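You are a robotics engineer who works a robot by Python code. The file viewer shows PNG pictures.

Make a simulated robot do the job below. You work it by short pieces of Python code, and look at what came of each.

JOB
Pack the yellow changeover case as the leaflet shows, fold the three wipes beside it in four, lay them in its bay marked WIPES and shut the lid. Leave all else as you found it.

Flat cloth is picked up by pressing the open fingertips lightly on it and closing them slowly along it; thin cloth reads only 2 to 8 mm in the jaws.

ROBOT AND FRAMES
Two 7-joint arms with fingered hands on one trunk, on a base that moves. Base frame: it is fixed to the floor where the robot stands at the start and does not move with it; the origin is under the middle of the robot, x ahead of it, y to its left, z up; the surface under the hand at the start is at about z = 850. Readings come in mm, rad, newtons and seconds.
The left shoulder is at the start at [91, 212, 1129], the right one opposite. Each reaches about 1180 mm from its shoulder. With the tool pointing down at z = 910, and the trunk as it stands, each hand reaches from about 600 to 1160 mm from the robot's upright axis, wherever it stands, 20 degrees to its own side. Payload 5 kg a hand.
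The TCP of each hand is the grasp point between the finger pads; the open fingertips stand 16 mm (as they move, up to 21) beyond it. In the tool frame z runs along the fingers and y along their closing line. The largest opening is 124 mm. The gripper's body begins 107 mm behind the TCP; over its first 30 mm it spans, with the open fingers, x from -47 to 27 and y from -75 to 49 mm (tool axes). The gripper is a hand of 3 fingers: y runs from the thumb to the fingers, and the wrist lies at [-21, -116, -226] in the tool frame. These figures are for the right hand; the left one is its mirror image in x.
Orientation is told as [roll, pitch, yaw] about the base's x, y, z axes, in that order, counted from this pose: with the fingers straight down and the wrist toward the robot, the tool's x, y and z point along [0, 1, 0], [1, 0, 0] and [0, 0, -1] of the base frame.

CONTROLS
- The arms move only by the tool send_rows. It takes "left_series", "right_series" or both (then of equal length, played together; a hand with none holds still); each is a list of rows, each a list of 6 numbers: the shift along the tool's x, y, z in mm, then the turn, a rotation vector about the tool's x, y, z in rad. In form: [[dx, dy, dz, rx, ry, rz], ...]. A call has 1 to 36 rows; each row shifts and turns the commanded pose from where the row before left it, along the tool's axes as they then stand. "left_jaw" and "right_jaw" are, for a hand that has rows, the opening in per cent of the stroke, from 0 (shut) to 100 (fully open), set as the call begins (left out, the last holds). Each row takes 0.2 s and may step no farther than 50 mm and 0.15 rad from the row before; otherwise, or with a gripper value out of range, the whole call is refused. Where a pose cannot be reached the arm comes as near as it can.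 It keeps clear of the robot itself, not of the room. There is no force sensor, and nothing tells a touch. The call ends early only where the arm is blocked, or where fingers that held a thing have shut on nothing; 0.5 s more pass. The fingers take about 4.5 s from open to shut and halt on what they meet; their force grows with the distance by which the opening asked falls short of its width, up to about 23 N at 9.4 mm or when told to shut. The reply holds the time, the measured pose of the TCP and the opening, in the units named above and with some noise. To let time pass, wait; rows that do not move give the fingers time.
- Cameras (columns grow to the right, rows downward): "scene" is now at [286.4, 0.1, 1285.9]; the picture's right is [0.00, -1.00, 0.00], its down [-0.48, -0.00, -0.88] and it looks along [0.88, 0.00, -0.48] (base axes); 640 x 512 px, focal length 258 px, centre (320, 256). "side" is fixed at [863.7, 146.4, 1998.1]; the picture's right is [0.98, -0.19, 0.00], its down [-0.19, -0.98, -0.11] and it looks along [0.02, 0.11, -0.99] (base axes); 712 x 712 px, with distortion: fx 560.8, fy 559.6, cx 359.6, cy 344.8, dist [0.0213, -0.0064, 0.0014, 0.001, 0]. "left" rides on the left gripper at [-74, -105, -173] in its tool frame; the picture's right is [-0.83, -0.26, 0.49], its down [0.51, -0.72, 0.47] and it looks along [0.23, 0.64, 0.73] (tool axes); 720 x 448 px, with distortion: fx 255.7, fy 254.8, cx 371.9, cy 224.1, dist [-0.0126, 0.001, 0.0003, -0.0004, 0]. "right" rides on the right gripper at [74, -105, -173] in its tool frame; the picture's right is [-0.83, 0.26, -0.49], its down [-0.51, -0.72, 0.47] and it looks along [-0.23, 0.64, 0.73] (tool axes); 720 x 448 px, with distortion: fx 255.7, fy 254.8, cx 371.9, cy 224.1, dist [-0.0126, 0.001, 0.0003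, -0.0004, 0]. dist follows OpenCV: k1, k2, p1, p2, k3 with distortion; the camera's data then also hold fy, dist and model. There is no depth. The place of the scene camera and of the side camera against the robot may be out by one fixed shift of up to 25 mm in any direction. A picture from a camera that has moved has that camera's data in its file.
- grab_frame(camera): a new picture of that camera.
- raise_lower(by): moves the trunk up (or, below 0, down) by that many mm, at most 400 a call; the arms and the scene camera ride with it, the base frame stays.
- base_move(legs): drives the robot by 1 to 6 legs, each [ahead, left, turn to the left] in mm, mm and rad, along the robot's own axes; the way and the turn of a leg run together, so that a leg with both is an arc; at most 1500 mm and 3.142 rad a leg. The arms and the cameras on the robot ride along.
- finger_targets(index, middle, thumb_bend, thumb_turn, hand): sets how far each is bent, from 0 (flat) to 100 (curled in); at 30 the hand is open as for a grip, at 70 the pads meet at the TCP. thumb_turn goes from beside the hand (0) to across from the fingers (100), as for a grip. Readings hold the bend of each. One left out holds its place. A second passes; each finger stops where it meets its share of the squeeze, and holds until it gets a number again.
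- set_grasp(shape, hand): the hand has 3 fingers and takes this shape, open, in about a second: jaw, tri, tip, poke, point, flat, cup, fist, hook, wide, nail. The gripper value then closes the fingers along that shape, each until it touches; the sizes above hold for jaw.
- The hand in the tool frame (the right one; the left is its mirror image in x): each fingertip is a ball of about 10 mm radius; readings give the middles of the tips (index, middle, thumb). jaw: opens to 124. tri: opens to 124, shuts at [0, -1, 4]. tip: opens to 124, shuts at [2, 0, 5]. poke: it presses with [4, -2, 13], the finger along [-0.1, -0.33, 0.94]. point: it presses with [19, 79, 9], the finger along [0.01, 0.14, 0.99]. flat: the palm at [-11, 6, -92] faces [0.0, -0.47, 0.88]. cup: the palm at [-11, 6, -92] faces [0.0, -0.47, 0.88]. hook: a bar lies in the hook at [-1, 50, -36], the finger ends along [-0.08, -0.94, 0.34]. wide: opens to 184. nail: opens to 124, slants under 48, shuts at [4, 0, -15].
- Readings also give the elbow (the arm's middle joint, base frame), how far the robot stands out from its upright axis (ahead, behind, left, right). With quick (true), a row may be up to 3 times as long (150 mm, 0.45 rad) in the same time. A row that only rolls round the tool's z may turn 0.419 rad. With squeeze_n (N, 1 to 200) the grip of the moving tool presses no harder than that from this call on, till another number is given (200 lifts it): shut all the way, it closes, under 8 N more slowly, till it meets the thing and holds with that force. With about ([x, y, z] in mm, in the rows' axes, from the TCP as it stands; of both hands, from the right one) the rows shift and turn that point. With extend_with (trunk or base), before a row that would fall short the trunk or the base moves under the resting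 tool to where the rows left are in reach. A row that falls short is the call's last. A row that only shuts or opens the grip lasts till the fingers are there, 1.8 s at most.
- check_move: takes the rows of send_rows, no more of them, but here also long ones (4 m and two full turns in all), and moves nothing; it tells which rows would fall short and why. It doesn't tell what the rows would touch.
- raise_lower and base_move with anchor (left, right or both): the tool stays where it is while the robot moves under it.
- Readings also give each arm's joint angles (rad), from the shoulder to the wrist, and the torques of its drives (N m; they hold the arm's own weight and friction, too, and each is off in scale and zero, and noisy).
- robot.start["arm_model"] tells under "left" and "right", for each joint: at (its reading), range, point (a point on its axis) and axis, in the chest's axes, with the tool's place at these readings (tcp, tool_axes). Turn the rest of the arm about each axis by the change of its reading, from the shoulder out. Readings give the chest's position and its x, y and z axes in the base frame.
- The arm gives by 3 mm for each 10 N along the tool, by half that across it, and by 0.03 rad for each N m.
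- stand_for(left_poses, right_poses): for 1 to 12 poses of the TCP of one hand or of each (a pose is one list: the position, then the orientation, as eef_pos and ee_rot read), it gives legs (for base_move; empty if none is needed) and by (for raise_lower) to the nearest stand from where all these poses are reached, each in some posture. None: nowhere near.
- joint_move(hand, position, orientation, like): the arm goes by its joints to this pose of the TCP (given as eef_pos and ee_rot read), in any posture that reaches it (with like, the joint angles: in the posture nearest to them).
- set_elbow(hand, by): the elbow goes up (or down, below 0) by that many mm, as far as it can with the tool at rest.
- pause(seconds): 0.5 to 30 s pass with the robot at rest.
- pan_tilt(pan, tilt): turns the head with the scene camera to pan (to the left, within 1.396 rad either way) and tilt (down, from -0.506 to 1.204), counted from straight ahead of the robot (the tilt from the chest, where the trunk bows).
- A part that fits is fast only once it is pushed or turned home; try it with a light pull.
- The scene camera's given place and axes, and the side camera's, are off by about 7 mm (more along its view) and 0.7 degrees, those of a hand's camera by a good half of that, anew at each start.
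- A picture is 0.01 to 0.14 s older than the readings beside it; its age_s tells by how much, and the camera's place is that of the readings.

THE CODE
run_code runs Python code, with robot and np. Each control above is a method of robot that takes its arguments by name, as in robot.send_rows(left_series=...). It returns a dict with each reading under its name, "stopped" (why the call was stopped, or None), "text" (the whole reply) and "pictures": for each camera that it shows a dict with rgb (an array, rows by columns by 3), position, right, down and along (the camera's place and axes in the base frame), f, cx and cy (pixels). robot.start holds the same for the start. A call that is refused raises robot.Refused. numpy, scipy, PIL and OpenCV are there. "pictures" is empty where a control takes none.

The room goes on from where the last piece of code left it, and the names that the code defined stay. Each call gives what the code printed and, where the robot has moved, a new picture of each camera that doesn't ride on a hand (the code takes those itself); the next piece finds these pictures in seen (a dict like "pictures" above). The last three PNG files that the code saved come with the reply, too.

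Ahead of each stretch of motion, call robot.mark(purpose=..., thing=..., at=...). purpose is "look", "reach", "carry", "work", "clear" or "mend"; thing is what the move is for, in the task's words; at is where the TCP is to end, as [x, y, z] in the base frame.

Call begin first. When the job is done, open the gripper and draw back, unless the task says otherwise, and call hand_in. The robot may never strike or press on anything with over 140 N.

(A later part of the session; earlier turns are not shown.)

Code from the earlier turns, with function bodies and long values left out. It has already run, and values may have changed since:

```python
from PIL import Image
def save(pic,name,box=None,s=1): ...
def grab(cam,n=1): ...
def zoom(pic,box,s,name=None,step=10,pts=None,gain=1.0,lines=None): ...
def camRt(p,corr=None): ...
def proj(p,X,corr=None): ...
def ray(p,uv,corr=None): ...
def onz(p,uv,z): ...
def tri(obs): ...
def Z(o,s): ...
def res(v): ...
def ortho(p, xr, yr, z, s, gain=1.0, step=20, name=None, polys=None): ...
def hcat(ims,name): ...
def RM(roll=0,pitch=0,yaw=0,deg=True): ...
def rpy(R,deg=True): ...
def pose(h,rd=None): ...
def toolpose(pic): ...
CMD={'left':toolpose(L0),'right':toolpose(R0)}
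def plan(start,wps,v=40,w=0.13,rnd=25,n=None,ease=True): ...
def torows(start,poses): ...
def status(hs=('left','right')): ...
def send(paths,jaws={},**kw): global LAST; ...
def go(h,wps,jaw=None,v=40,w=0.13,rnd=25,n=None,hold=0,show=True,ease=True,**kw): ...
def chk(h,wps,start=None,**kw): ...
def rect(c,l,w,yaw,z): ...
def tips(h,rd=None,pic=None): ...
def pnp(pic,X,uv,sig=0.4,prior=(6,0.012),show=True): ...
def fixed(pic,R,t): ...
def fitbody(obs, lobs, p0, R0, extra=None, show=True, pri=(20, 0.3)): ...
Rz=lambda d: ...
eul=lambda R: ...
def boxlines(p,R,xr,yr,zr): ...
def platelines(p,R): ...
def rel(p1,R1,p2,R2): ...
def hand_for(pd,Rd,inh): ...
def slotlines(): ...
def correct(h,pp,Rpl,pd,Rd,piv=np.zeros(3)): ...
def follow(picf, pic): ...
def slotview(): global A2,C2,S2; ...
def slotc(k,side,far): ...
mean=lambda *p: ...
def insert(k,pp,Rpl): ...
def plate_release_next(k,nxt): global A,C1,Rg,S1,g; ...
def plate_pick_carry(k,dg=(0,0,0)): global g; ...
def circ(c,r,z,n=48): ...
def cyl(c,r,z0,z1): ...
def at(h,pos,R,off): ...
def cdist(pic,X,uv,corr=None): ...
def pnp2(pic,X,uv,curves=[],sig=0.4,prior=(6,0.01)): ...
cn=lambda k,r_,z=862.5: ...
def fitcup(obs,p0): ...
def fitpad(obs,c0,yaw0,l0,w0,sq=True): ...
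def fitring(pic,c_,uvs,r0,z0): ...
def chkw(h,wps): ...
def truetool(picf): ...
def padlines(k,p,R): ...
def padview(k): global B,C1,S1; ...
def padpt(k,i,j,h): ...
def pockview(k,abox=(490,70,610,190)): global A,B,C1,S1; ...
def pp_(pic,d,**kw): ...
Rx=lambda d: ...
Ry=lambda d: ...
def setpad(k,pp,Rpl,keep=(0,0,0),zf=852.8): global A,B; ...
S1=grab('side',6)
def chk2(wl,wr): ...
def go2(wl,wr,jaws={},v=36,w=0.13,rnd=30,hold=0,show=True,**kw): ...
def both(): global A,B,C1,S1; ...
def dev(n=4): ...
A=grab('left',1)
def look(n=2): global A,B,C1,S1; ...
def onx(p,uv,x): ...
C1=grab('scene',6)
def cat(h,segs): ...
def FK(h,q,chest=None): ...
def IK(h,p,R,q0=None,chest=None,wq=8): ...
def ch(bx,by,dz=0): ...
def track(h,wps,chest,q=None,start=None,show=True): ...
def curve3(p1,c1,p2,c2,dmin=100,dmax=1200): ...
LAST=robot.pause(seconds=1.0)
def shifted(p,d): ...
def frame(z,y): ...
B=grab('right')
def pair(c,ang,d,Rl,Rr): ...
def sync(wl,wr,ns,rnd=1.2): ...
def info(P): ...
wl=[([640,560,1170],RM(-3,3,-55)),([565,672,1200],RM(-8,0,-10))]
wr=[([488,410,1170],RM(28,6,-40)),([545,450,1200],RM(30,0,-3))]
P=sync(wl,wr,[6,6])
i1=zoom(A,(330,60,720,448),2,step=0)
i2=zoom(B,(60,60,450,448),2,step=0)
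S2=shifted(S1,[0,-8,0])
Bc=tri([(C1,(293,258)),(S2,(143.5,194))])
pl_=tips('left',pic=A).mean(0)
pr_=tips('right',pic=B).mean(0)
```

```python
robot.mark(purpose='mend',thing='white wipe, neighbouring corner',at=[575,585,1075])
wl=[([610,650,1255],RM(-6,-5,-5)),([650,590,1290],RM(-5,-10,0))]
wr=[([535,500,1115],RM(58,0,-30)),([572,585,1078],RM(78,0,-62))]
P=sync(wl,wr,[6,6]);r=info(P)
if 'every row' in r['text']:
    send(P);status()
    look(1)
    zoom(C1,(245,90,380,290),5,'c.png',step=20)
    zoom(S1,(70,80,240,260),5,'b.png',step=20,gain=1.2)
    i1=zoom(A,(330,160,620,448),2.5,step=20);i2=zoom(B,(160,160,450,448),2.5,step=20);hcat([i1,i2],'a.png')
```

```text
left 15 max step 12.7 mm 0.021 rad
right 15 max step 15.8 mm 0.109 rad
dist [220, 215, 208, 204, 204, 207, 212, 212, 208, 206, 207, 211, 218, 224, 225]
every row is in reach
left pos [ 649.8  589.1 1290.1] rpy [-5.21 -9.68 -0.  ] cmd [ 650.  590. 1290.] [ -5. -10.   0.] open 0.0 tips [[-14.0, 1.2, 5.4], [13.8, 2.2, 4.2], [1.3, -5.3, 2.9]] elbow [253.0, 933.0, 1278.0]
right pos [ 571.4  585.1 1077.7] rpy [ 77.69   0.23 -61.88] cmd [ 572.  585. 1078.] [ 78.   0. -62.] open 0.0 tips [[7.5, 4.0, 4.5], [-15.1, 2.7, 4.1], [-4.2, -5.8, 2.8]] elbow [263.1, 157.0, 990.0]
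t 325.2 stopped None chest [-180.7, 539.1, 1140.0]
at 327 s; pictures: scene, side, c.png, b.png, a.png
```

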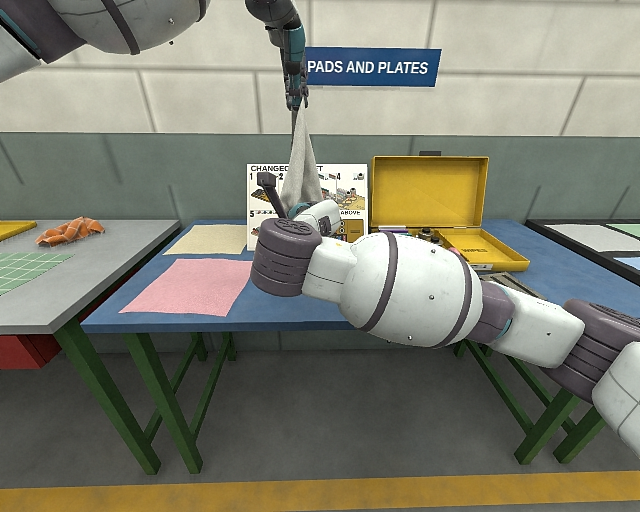

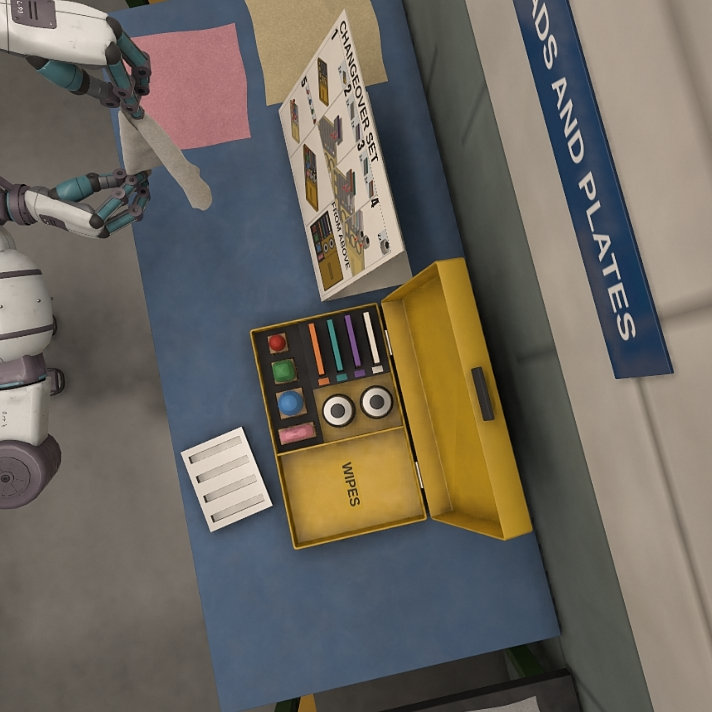

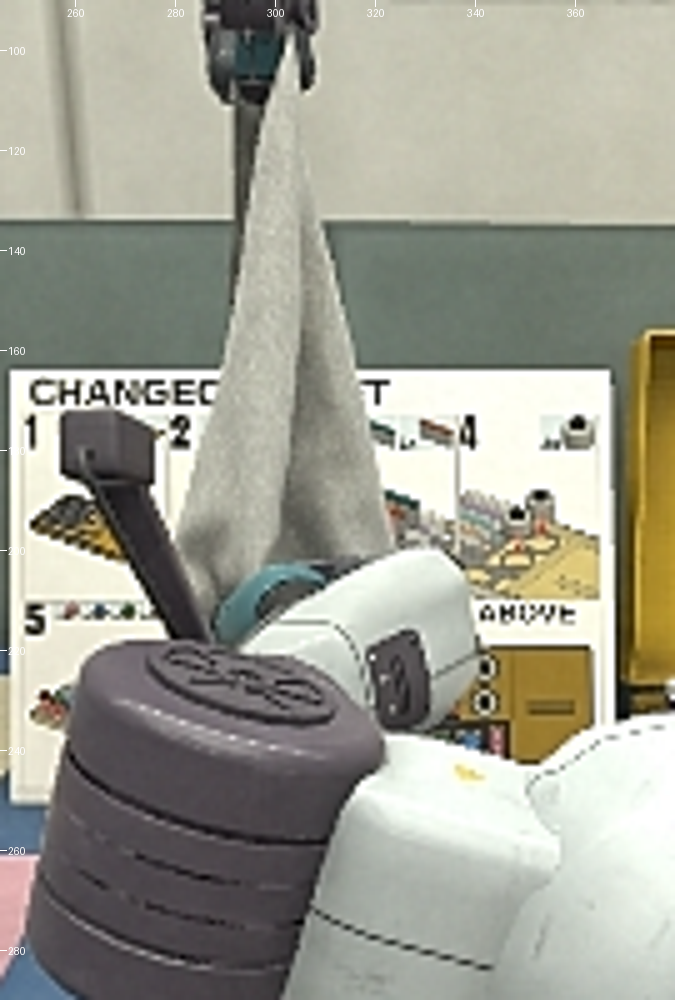

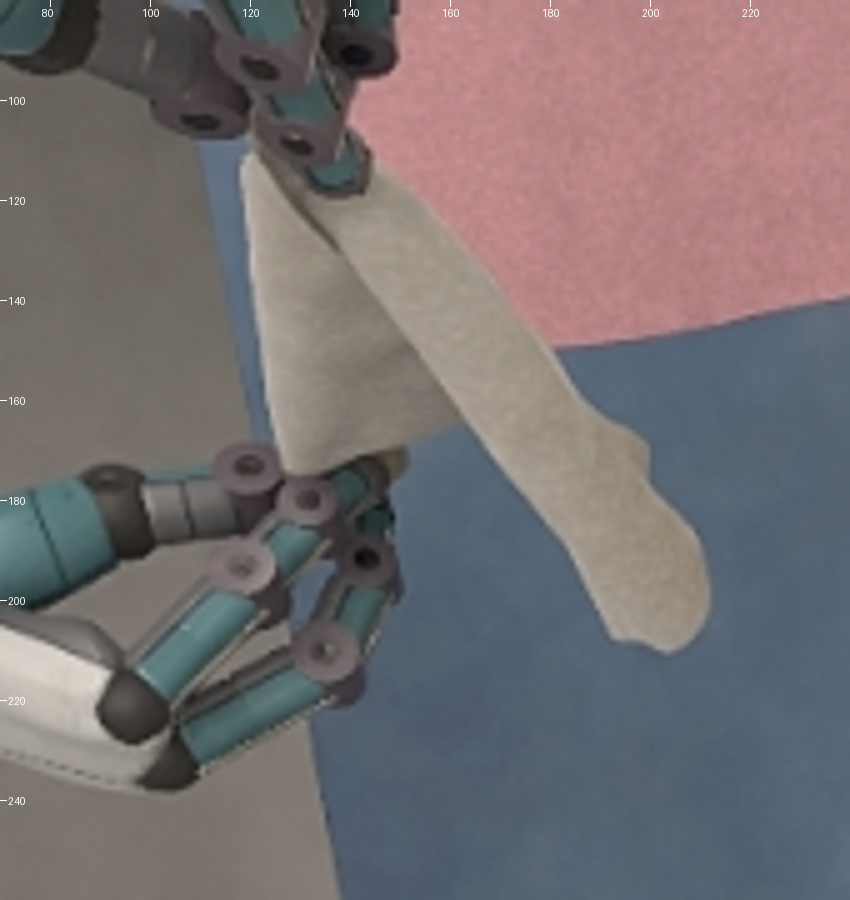

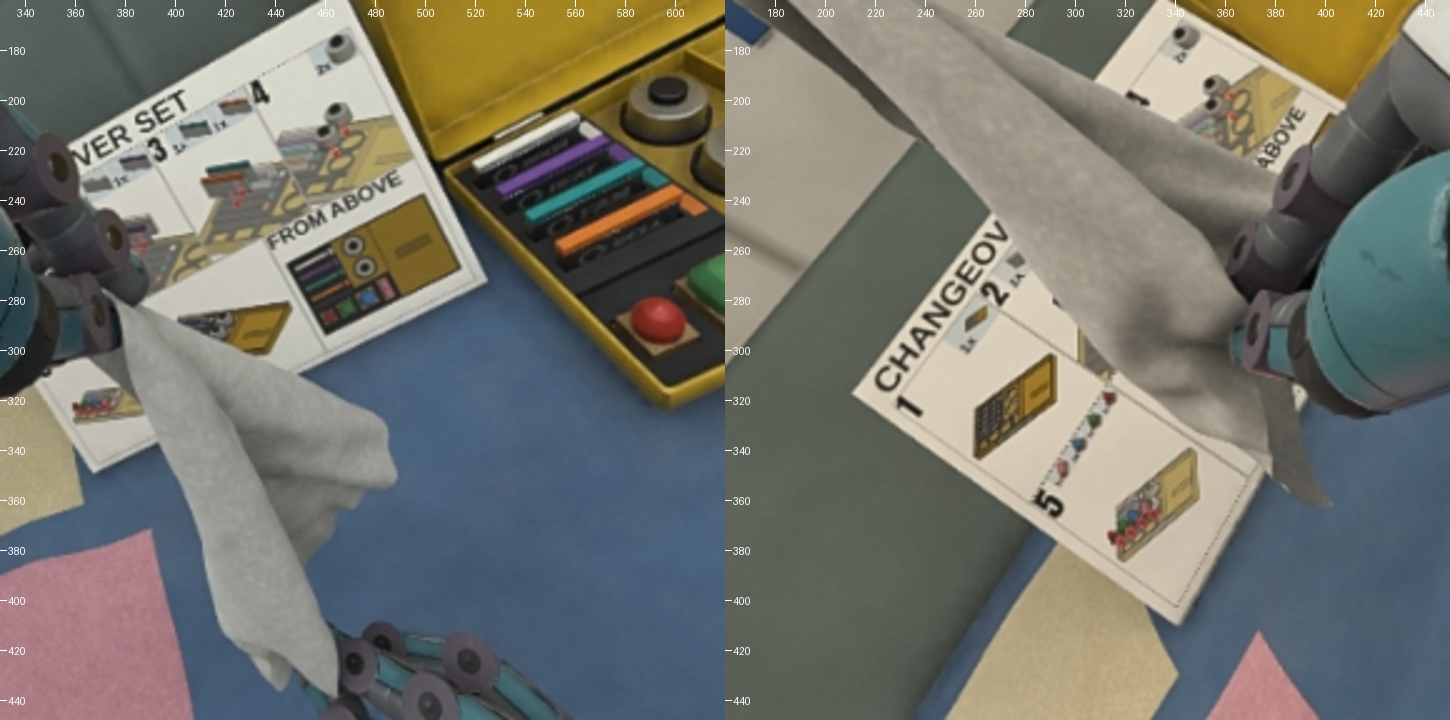

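```python
robot.mark(purpose='mend',thing='white wipe, lay it out to free the corner',at=[545,470,875])
wl=[([660,610,1200],RM(-3,0,-50)),([658,620,1110],RM(0,10,-88)),([658,440,905],RM(0,10,-90))]
wr=[([480,600,1090],RM(55,8,-60)),([433,600,1100],RM(28,15,-60)),([433,440,905],RM(25,15,-68))]
P=sync(wl,wr,[5,6,11]);r=info(P)
track('right',wr,None);track('left',wl,None)
```

```text
left 25 max step 24.8 mm 0.177 rad
right 25 max step 22.9 mm 0.086 rad
dist [223, 217, 209, 205, 205, 207, 209, 209, 210, 213, 217, 222, 225, 225, 225, 225, 225, 225, 225, 225, 225, 225, 225, 225, 225]
every row is in reach
right [ 480  600 1090] err 0.0 q [2.09, 0.43, -1.28, 2.14, 0.6, -1.96, 2.81] elbow [ 285.  160. 1104.] wrist [ 260.  587. 1217.]
right [ 433  600 1100] err 0.0 q [2.3, 0.42, -1.31, 2.0, 1.24, -1.96, 2.71] elbow [ 282.  164. 1200.] wrist [ 293.  592. 1313.]
right [433 440 905] err 0.0 q [2.06, 0.77, -1.47, 2.2, 1.0, -1.8, 2.73] elbow [ 206.   23. 1095.] wrist [ 304.  454. 1124.]
left [ 660  610 1200] err 0.0 q [2.31, 0.42, -1.12, 1.06, 1.62, -1.46, -0.19] elbow [ 277.  919. 1211.] wrist [ 611.  720. 1424.]
left [ 658  620 1110] err 0.0 q [2.26, 0.29, -1.14, 0.82, 1.72, -1.71, -0.93] elbow [ 299.  860. 1189.] wrist [ 677.  696. 1352.]
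left [658 440 905] err 0.0 q [2.06, 0.08, -1.22, 0.79, 1.62, -1.44, -0.9] elbow [ 313.  758. 1088.] wrist [ 679.  515. 1147.]
at 327 s; pictures: scene, side
```

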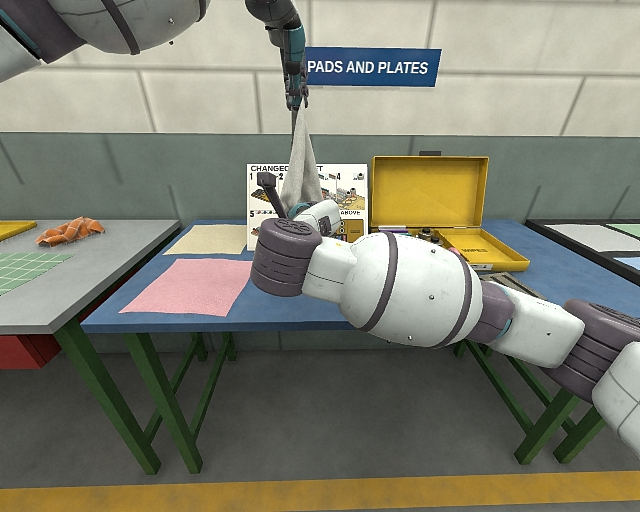

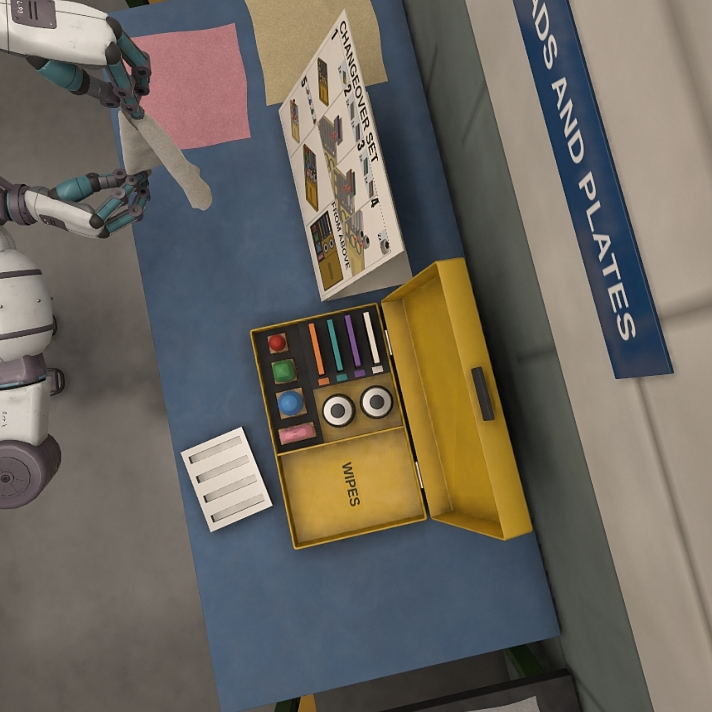

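```python
P=sync(wl,wr,[7,6,11]);send(P);status()
look(2)
zoom(C1,(280,230,420,350),6,'c.png',step=20)
zoom(S1,(80,180,260,340),5,'b.png',step=20,gain=1.2)
i1=zoom(A,(330,60,720,448),2,step=0);i2=zoom(B,(60,100,450,448),2,step=0);hcat([i1,i2],'a.png')
```

```text
left pos [656.7 438.9 905.1] rpy [  0.11   9.8  -90.01] cmd [658. 440. 905.] [  0.  10. -90.] open 0.0 tips [[-11.7, 0.3, 4.4], [14.0, 4.6, 6.0], [2.9, -5.8, 2.8]] elbow [313.0, 761.0, 1090.0]
right pos [432.3 439.7 904.4] rpy [ 25.1   15.18 -67.72] cmd [433. 440. 905.] [ 25.  15. -68.] open 0.0 tips [[9.1, 4.2, 4.7], [-15.1, 2.7, 4.1], [-3.6, -5.3, 2.6]] elbow [204.8, 20.0, 1137.9]
t 333.2 stopped None chest [-180.4, 539.0, 1139.6]
at 334 s; pictures: scene, side, c.png, b.png, a.png
```

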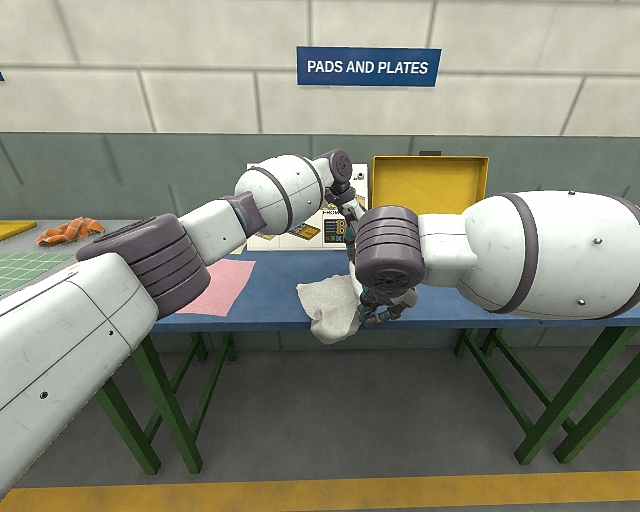

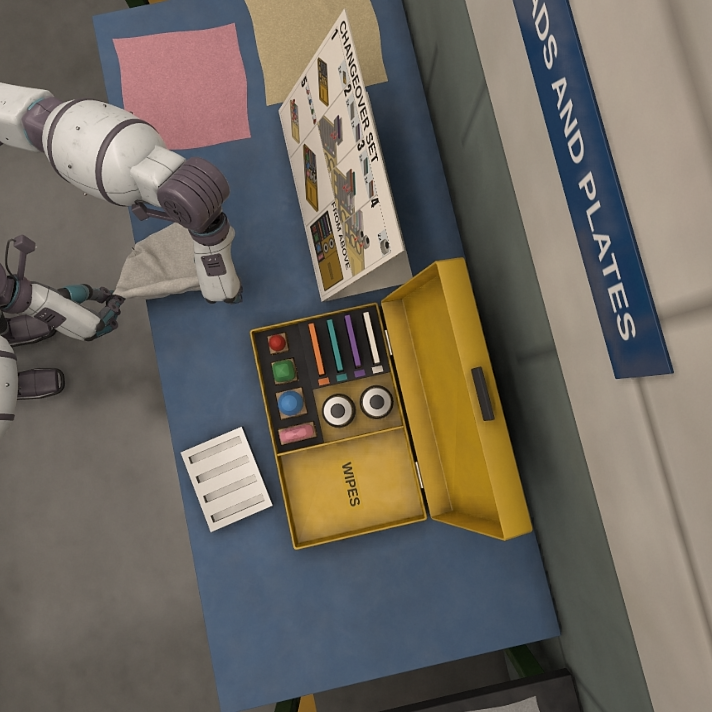

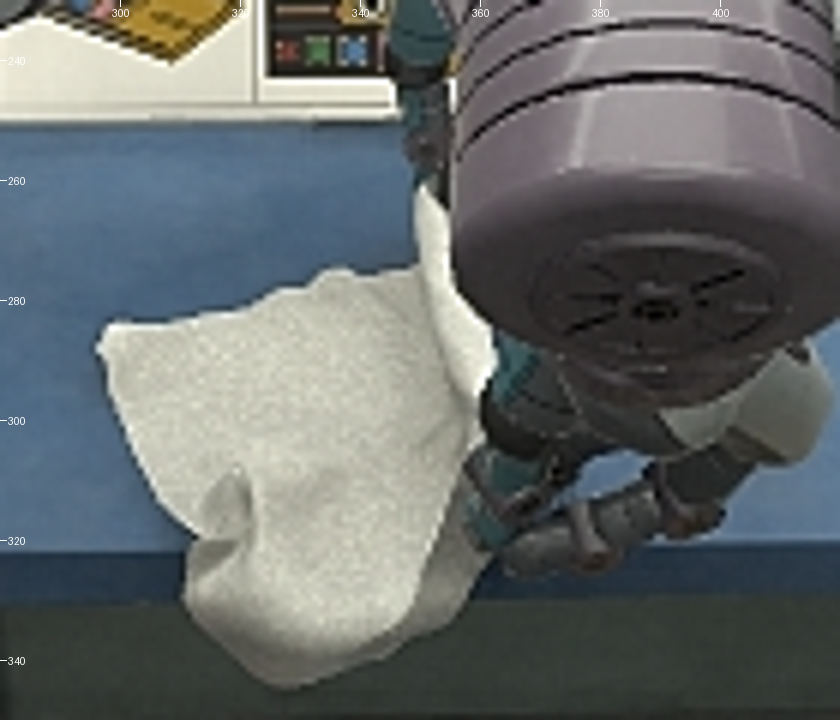

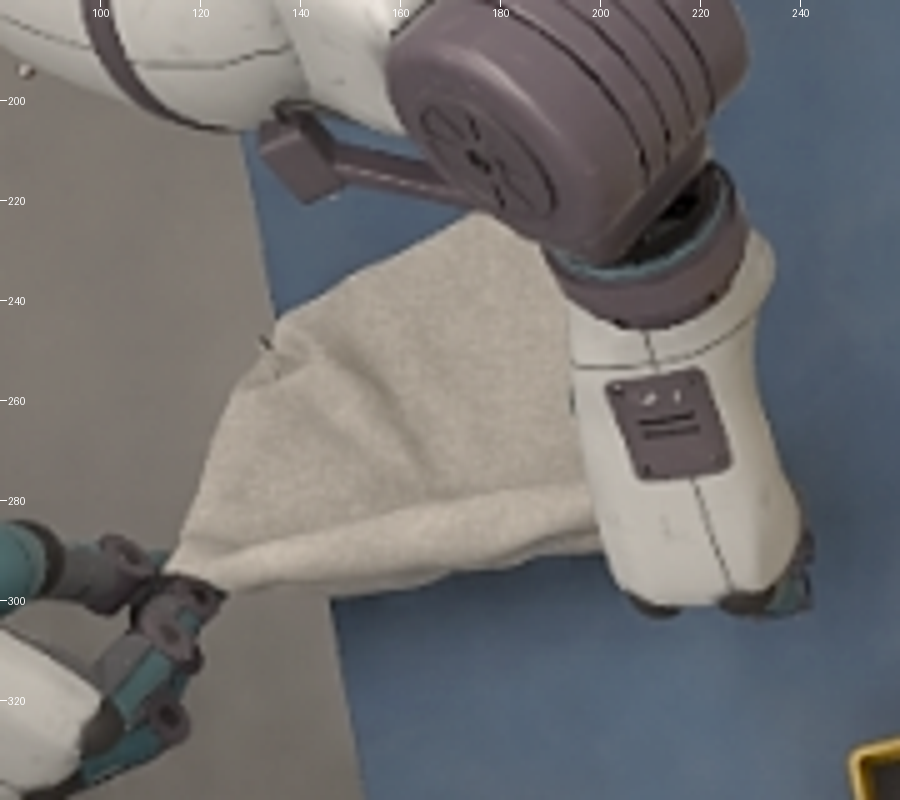

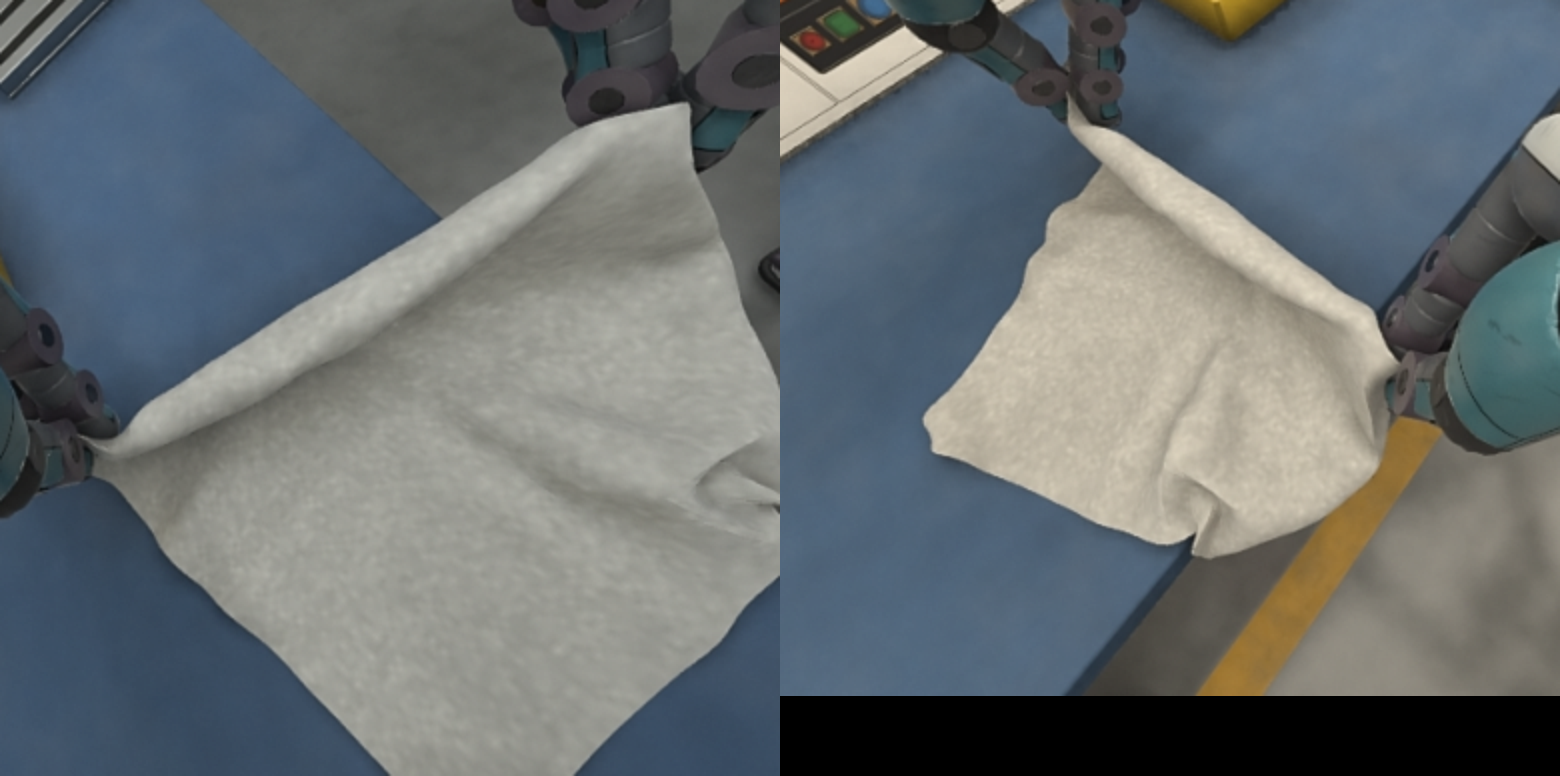

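```python
wl=[([650,418,872],RM(0,10,-90)),([648,465,870],RM(0,0,-90))]
wr=[([428,405,857],RM(25,15,-68)),([428,465,855],RM(25,8,-68))]
P=sync(wl,wr,[4,5]);r=info(P)
Pr=[([385,455,875],RM(25,0,-55)),([370,420,910],RM(10,-25,0))]
if 'every row' in r['text']:
    send(P);status()
    S1=grab('side');i0=zoom(S1,(80,200,260,350),4,step=20,gain=1.2)
    Rr_=cat('right',[(None,5),(Pr,13)])
    send({'right':Rr_},{'right':42});status(['right'])
    look(2)
    zoom(C1,(280,240,420,360),6,'c.png',step=20)
    hcat([i0,zoom(S1,(80,200,260,350),4,step=20,gain=1.2)],'b.png')
    i1=zoom(A,(330,60,720,448),2,step=0);i2=zoom(B,(100,60,490,448),2,step=0);hcat([i1,i2],'a.png')
```

```text
left 12 max step 9.5 mm 0.033 rad
right 12 max step 14.0 mm 0.023 rad
dist [224, 224, 223, 223, 223, 222, 222, 221, 221, 220, 220, 220]
every row is in reach
left pos [646.7 463.8 870.4] rpy [ -0.4   -0.23 -90.07] cmd [648. 465. 870.] [  0.   0. -90.] open 0.0 tips [[-11.7, 0.3, 4.4], [14.0, 4.6, 6.0], [3.7, -4.7, 2.8]] elbow [302.1, 821.1, 1039.8]
right pos [426.7 464.9 854.6] rpy [ 24.92   8.08 -68.01] cmd [428. 465. 855.] [ 25.   8. -68.] open 0.0 tips [[9.1, 4.2, 4.7], [-15.1, 2.7, 4.1], [-4.2, -5.4, 2.4]] elbow [238.0, 66.1, 1116.9]
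t 336.5 stopped None chest [-180.6, 539.1, 1139.5]
right pos [375.1 428.8 901. ] rpy [ 15.81 -20.   -14.38] cmd [370. 420. 910.] [ 10. -25.  -0.] open 52.8 tips [[8.2, 35.4, 4.5], [-14.9, 36.1, 4.0], [-0.2, -36.9, 3.7]] elbow [152.1, -30.2, 1182.0]
t 341.0 stopped None chest [-180.7, 539.0, 1139.5]
at 341 s; pictures: scene, side, c.png, b.png, a.png
```

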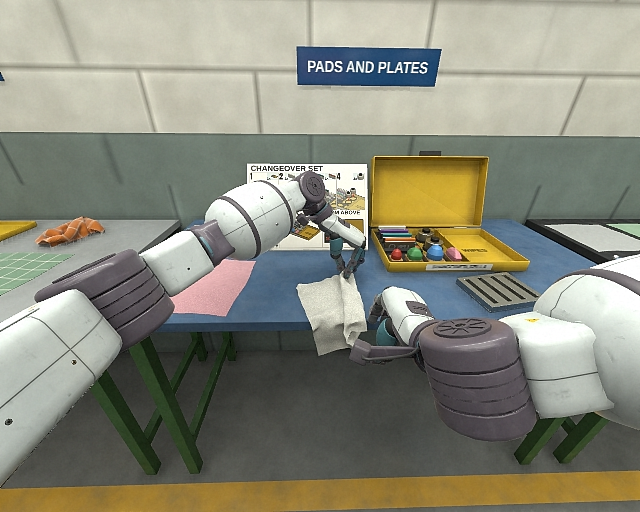

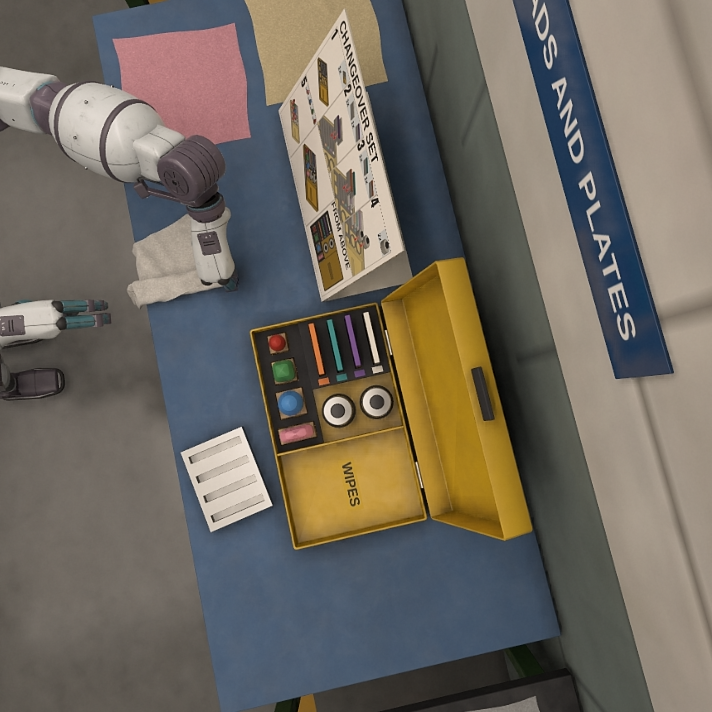

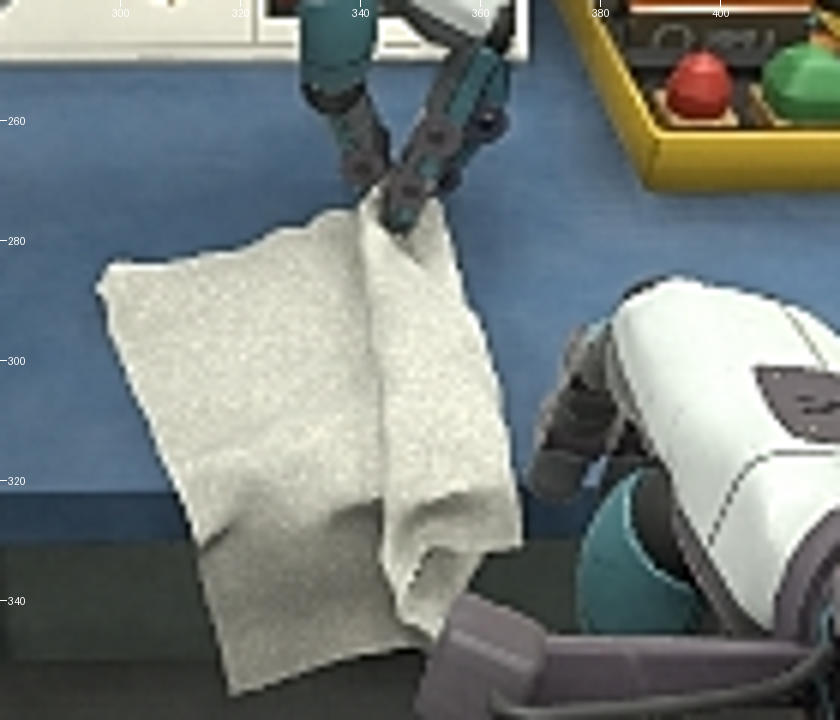

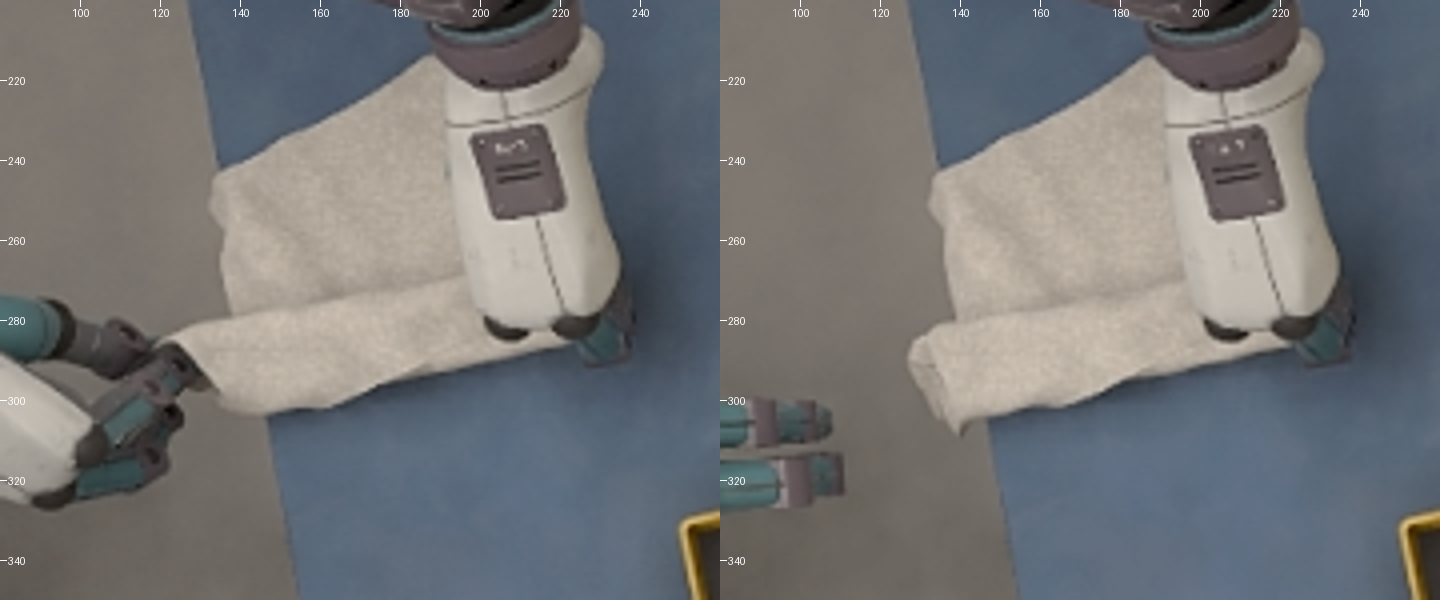

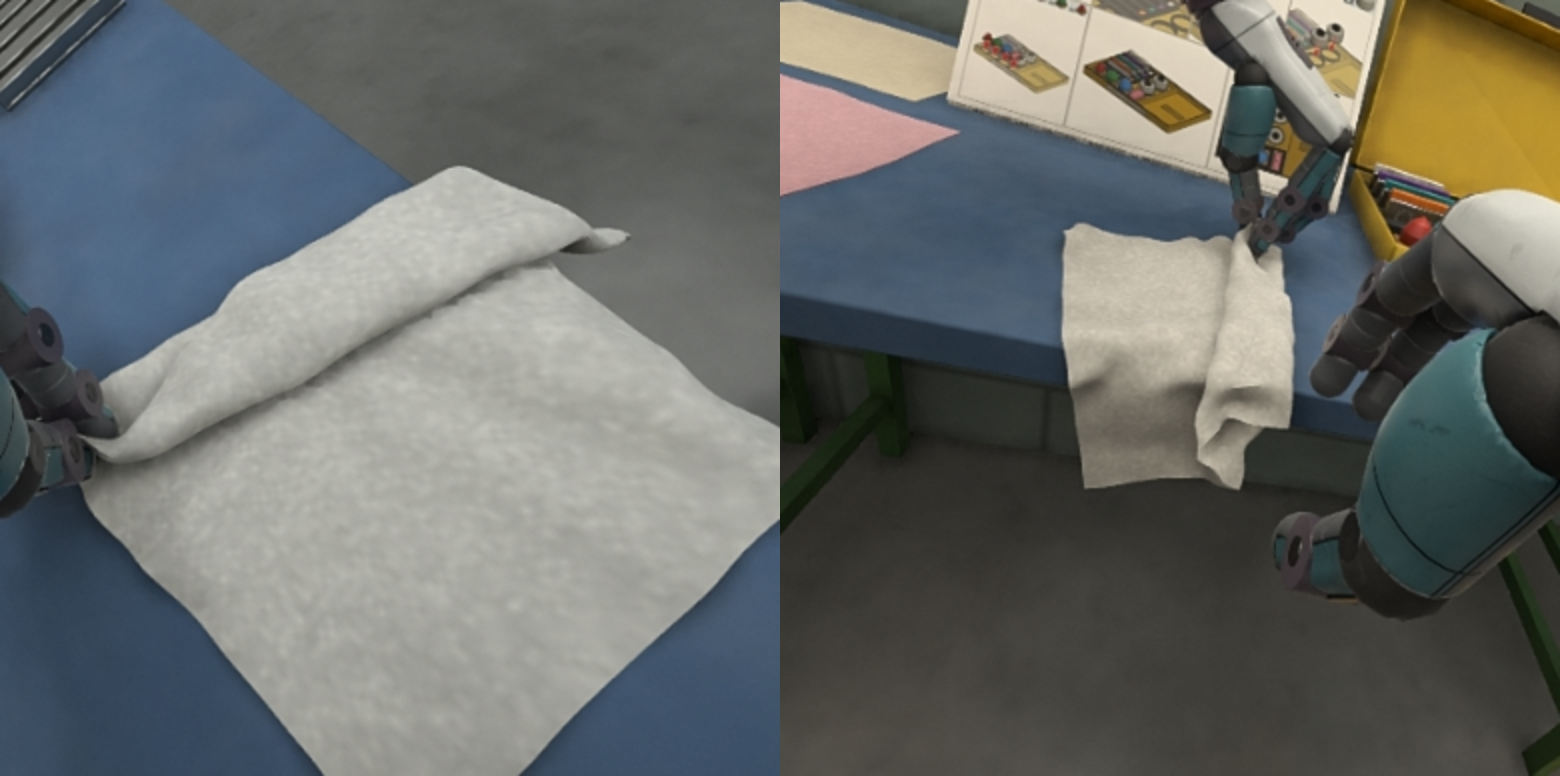

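```python
look(3);S2=shifted(S1,[0,-8,0])
print(toolpose(B)[0],CMD['right'][0])
i1=zoom(B,(295,220,375,315),8,step=10,gain=1.1);i2=zoom(C1,(335,305,380,355),14,step=5);hcat([i1,i2],'a.png')
zoom(S1,(115,275,175,320),12,'b.png',step=5,gain=1.2)
Dd=tri([(B,(354.3,274)),(C1,(367,331)),(S2,(140.3,309))]);print(Dd,[proj(q,Dd) for q in (B,C1,S2)])
for uv in [(147,306),(152,340),(133,235)]: print(onz(S2,uv,845))
```

```text
[374.93 428.98 900.74] [370. 420. 910.]
[452.73 425.77 835.97] [array([354.45, 275.18]), array([367.23, 329.14]), array([140.38, 308.15])]
[469.89 425.45 845.  ]
[469.25 353.44 845.  ]
[464.17 580.1  845.  ]
at 341 s; pictures: a.png, b.png
```

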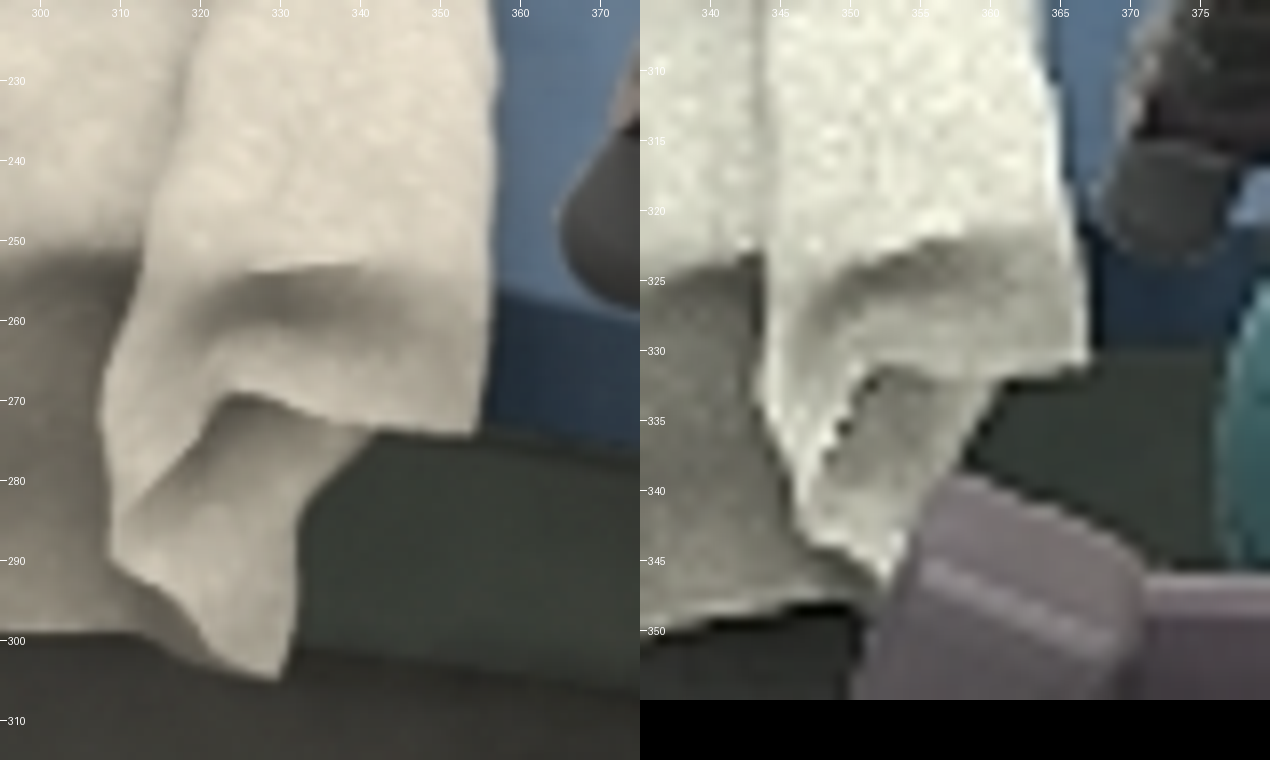

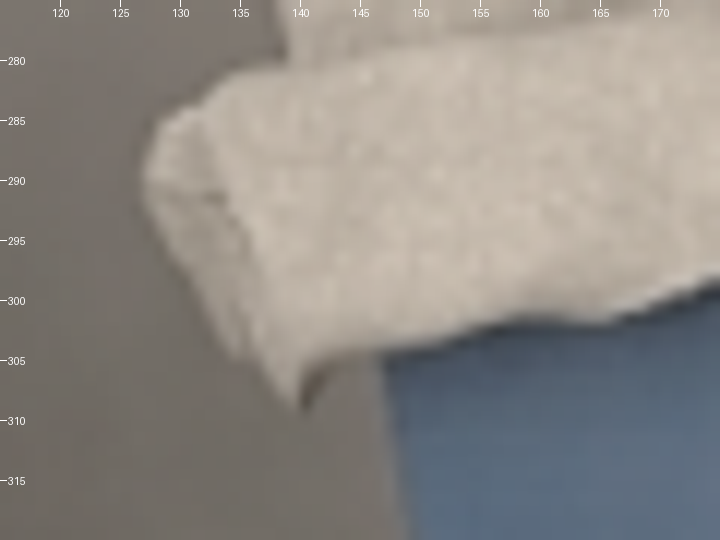

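```python
t=LAST['text'];print(t[t.find('head pan'):][:900]); print(LAST['right_joint angles'])
Bold=B
Rg=RM(0,-80,40);Pg=np.array([453,432,851.])
CMD['right']=toolpose(B)
wr=[([385,400,885],RM(8,-50,15)),(Pg-Rg[:,2]*45+[0,0,-5],Rg)]
track('right',wr+[(Pg,Rg)],None)
r=chkw('right',wr+[(Pg,Rg)])
```

```text
head pan, tilt: [0.002, 0.503]
[2.382, 0.913, -2.019, 2.51, 0.384, -1.445, 2.112]
right [385 400 885] err 0.0 q [2.22, 1.17, -2.22, 2.45, -0.66, -1.02, 2.08] elbow [  50. -102. 1118.] wrist [164. 286. 938.]
right [419. 404. 854.] err 0.0 q [2.01, 1.04, -2.24, 2.03, -1.62, -1.23, 2.73] elbow [  95.  -72. 1064.] wrist [247. 231. 779.]
right [453. 432. 851.] err 0.0 q [2.0, 0.96, -2.21, 1.96, -1.56, -1.22, 2.72] elbow [ 128.  -47. 1057.] wrist [281. 260. 776.]
right hand would fall short: row 1, 2 (row 1: joint 4 at its end (1 is at the shoulder); short by 33.0 mm and 0.663 rad; another posture of the arm reaches the last pose; with extend_with the robot looks for a place from which the rows are in reach)
at 341 s; pictures: scene, side
```

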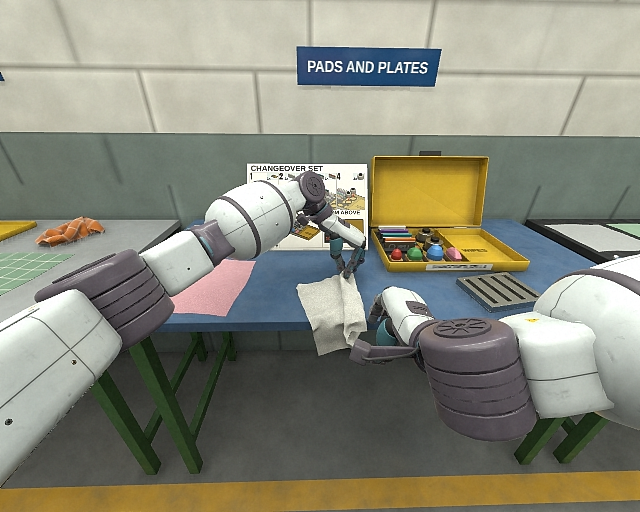

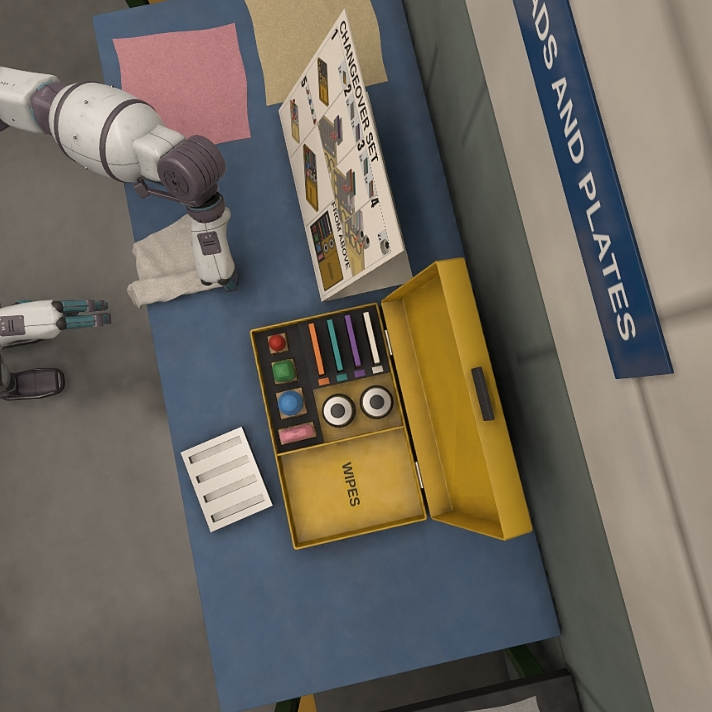

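```python
t=LAST['text'];print([l for l in t.split('\n') if 'short' in l])
wr=[([405,395,900],RM(5,-30,25)),(Pg-Rg[:,2]*45+[0,0,-3],Rg)]
P=sync(None,wr+[(Pg,Rg)],[7,8,3]);r=info(P)
track('right',wr+[(Pg,Rg)],None)
```

```text
['right hand out of reach, approached as far as the arm can: row 16 (row 16: joint 4 at its end (1 is at the shoulder); short by 5.0 mm and 0.087 rad)']
right 21 max step 13.2 mm 0.111 rad
every row is in reach
right [405 395 900] err 0.0 q [2.46, 1.2, -2.17, 2.38, 0.12, -0.63, 1.61] elbow [  37. -107. 1168.] wrist [ 230.  268. 1035.]
right [419. 404. 856.] err 0.0 q [1.81, 1.1, -1.99, 2.03, -1.69, -1.11, 2.74] elbow [  62.  -85. 1030.] wrist [247. 231. 781.]
right [453. 432. 851.] err 0.0 q [1.81, 1.02, -1.97, 1.96, -1.64, -1.09, 2.72] elbow [  96.  -61. 1018.] wrist [281. 260. 776.]
at 341 s; pictures: scene, side
```

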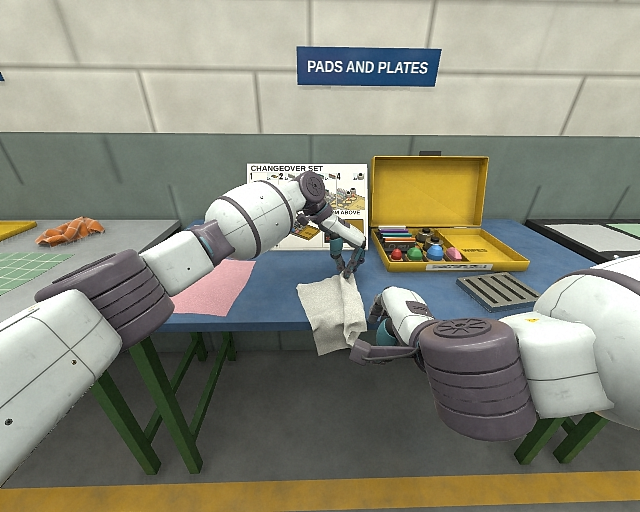

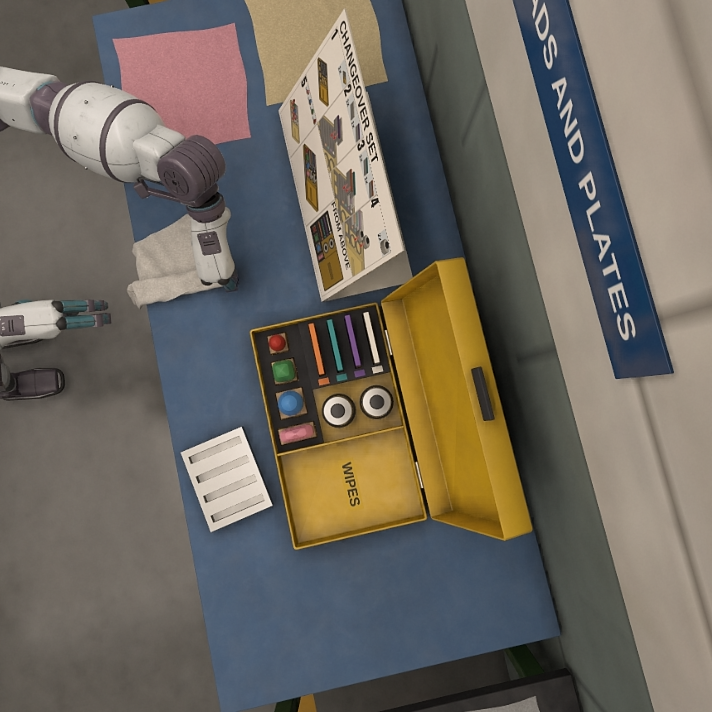

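```python
def send(paths,jaws={},**kw):
    global LAST
    a=dict(kw); m=max(len(x) for x in paths.values())
    for h,ps in paths.items():
        ps=list(ps)+[ps[-1]]*(m-len(ps)); a[h+'_series']=torows(CMD[h],ps)
        if jaws.get(h) is not None: a[h+'_jaw']=float(jaws[h])
    LAST=robot.send_rows(**a)
    sh=[l for l in LAST['text'].split('\n') if 'out of reach' in l or 'short by' in l]
    for h,ps in paths.items():
        CMD[h]=ps[-1] if not (LAST['stopped'] or sh) else toolpose(grab(h,3))
    if LAST['stopped']: print('STOPPED',LAST['stopped'])
    if sh: print('SHORT',sh)
    return LAST
robot.mark(purpose='mend',thing='white wipe, neighbouring corner',at=Pg.tolist())
send(sync(None,wr,[6,7]),{'right':42});status(['right'])
look(3);S2=shifted(S1,[0,-8,0])
Image.fromarray(B['rgb']).resize((1080,672)).save('a.png')
zoom(B,(270,220,400,350),7,'b.png',step=10,gain=1.3,pts=[proj(B,Dd)])
zoom(S1,(90,270,175,345),9,'c.png',step=10,gain=1.2,pts=proj(S2,tips('right',pic=B)))
```

```text
right pos [419.5 403.2 856.2] rpy [ -1.49 -80.21  41.42] cmd [419.05 403.51 855.81] [  0. -80.  40.] open 52.8 tips [[8.2, 35.4, 4.5], [-14.9, 36.1, 4.0], [-0.2, -36.9, 3.7]] elbow [51.2, -87.0, 1016.8]
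t 344.7 stopped None chest [-180.6, 539.1, 1139.6]
at 345 s; pictures: scene, side, a.png, b.png, c.png
```

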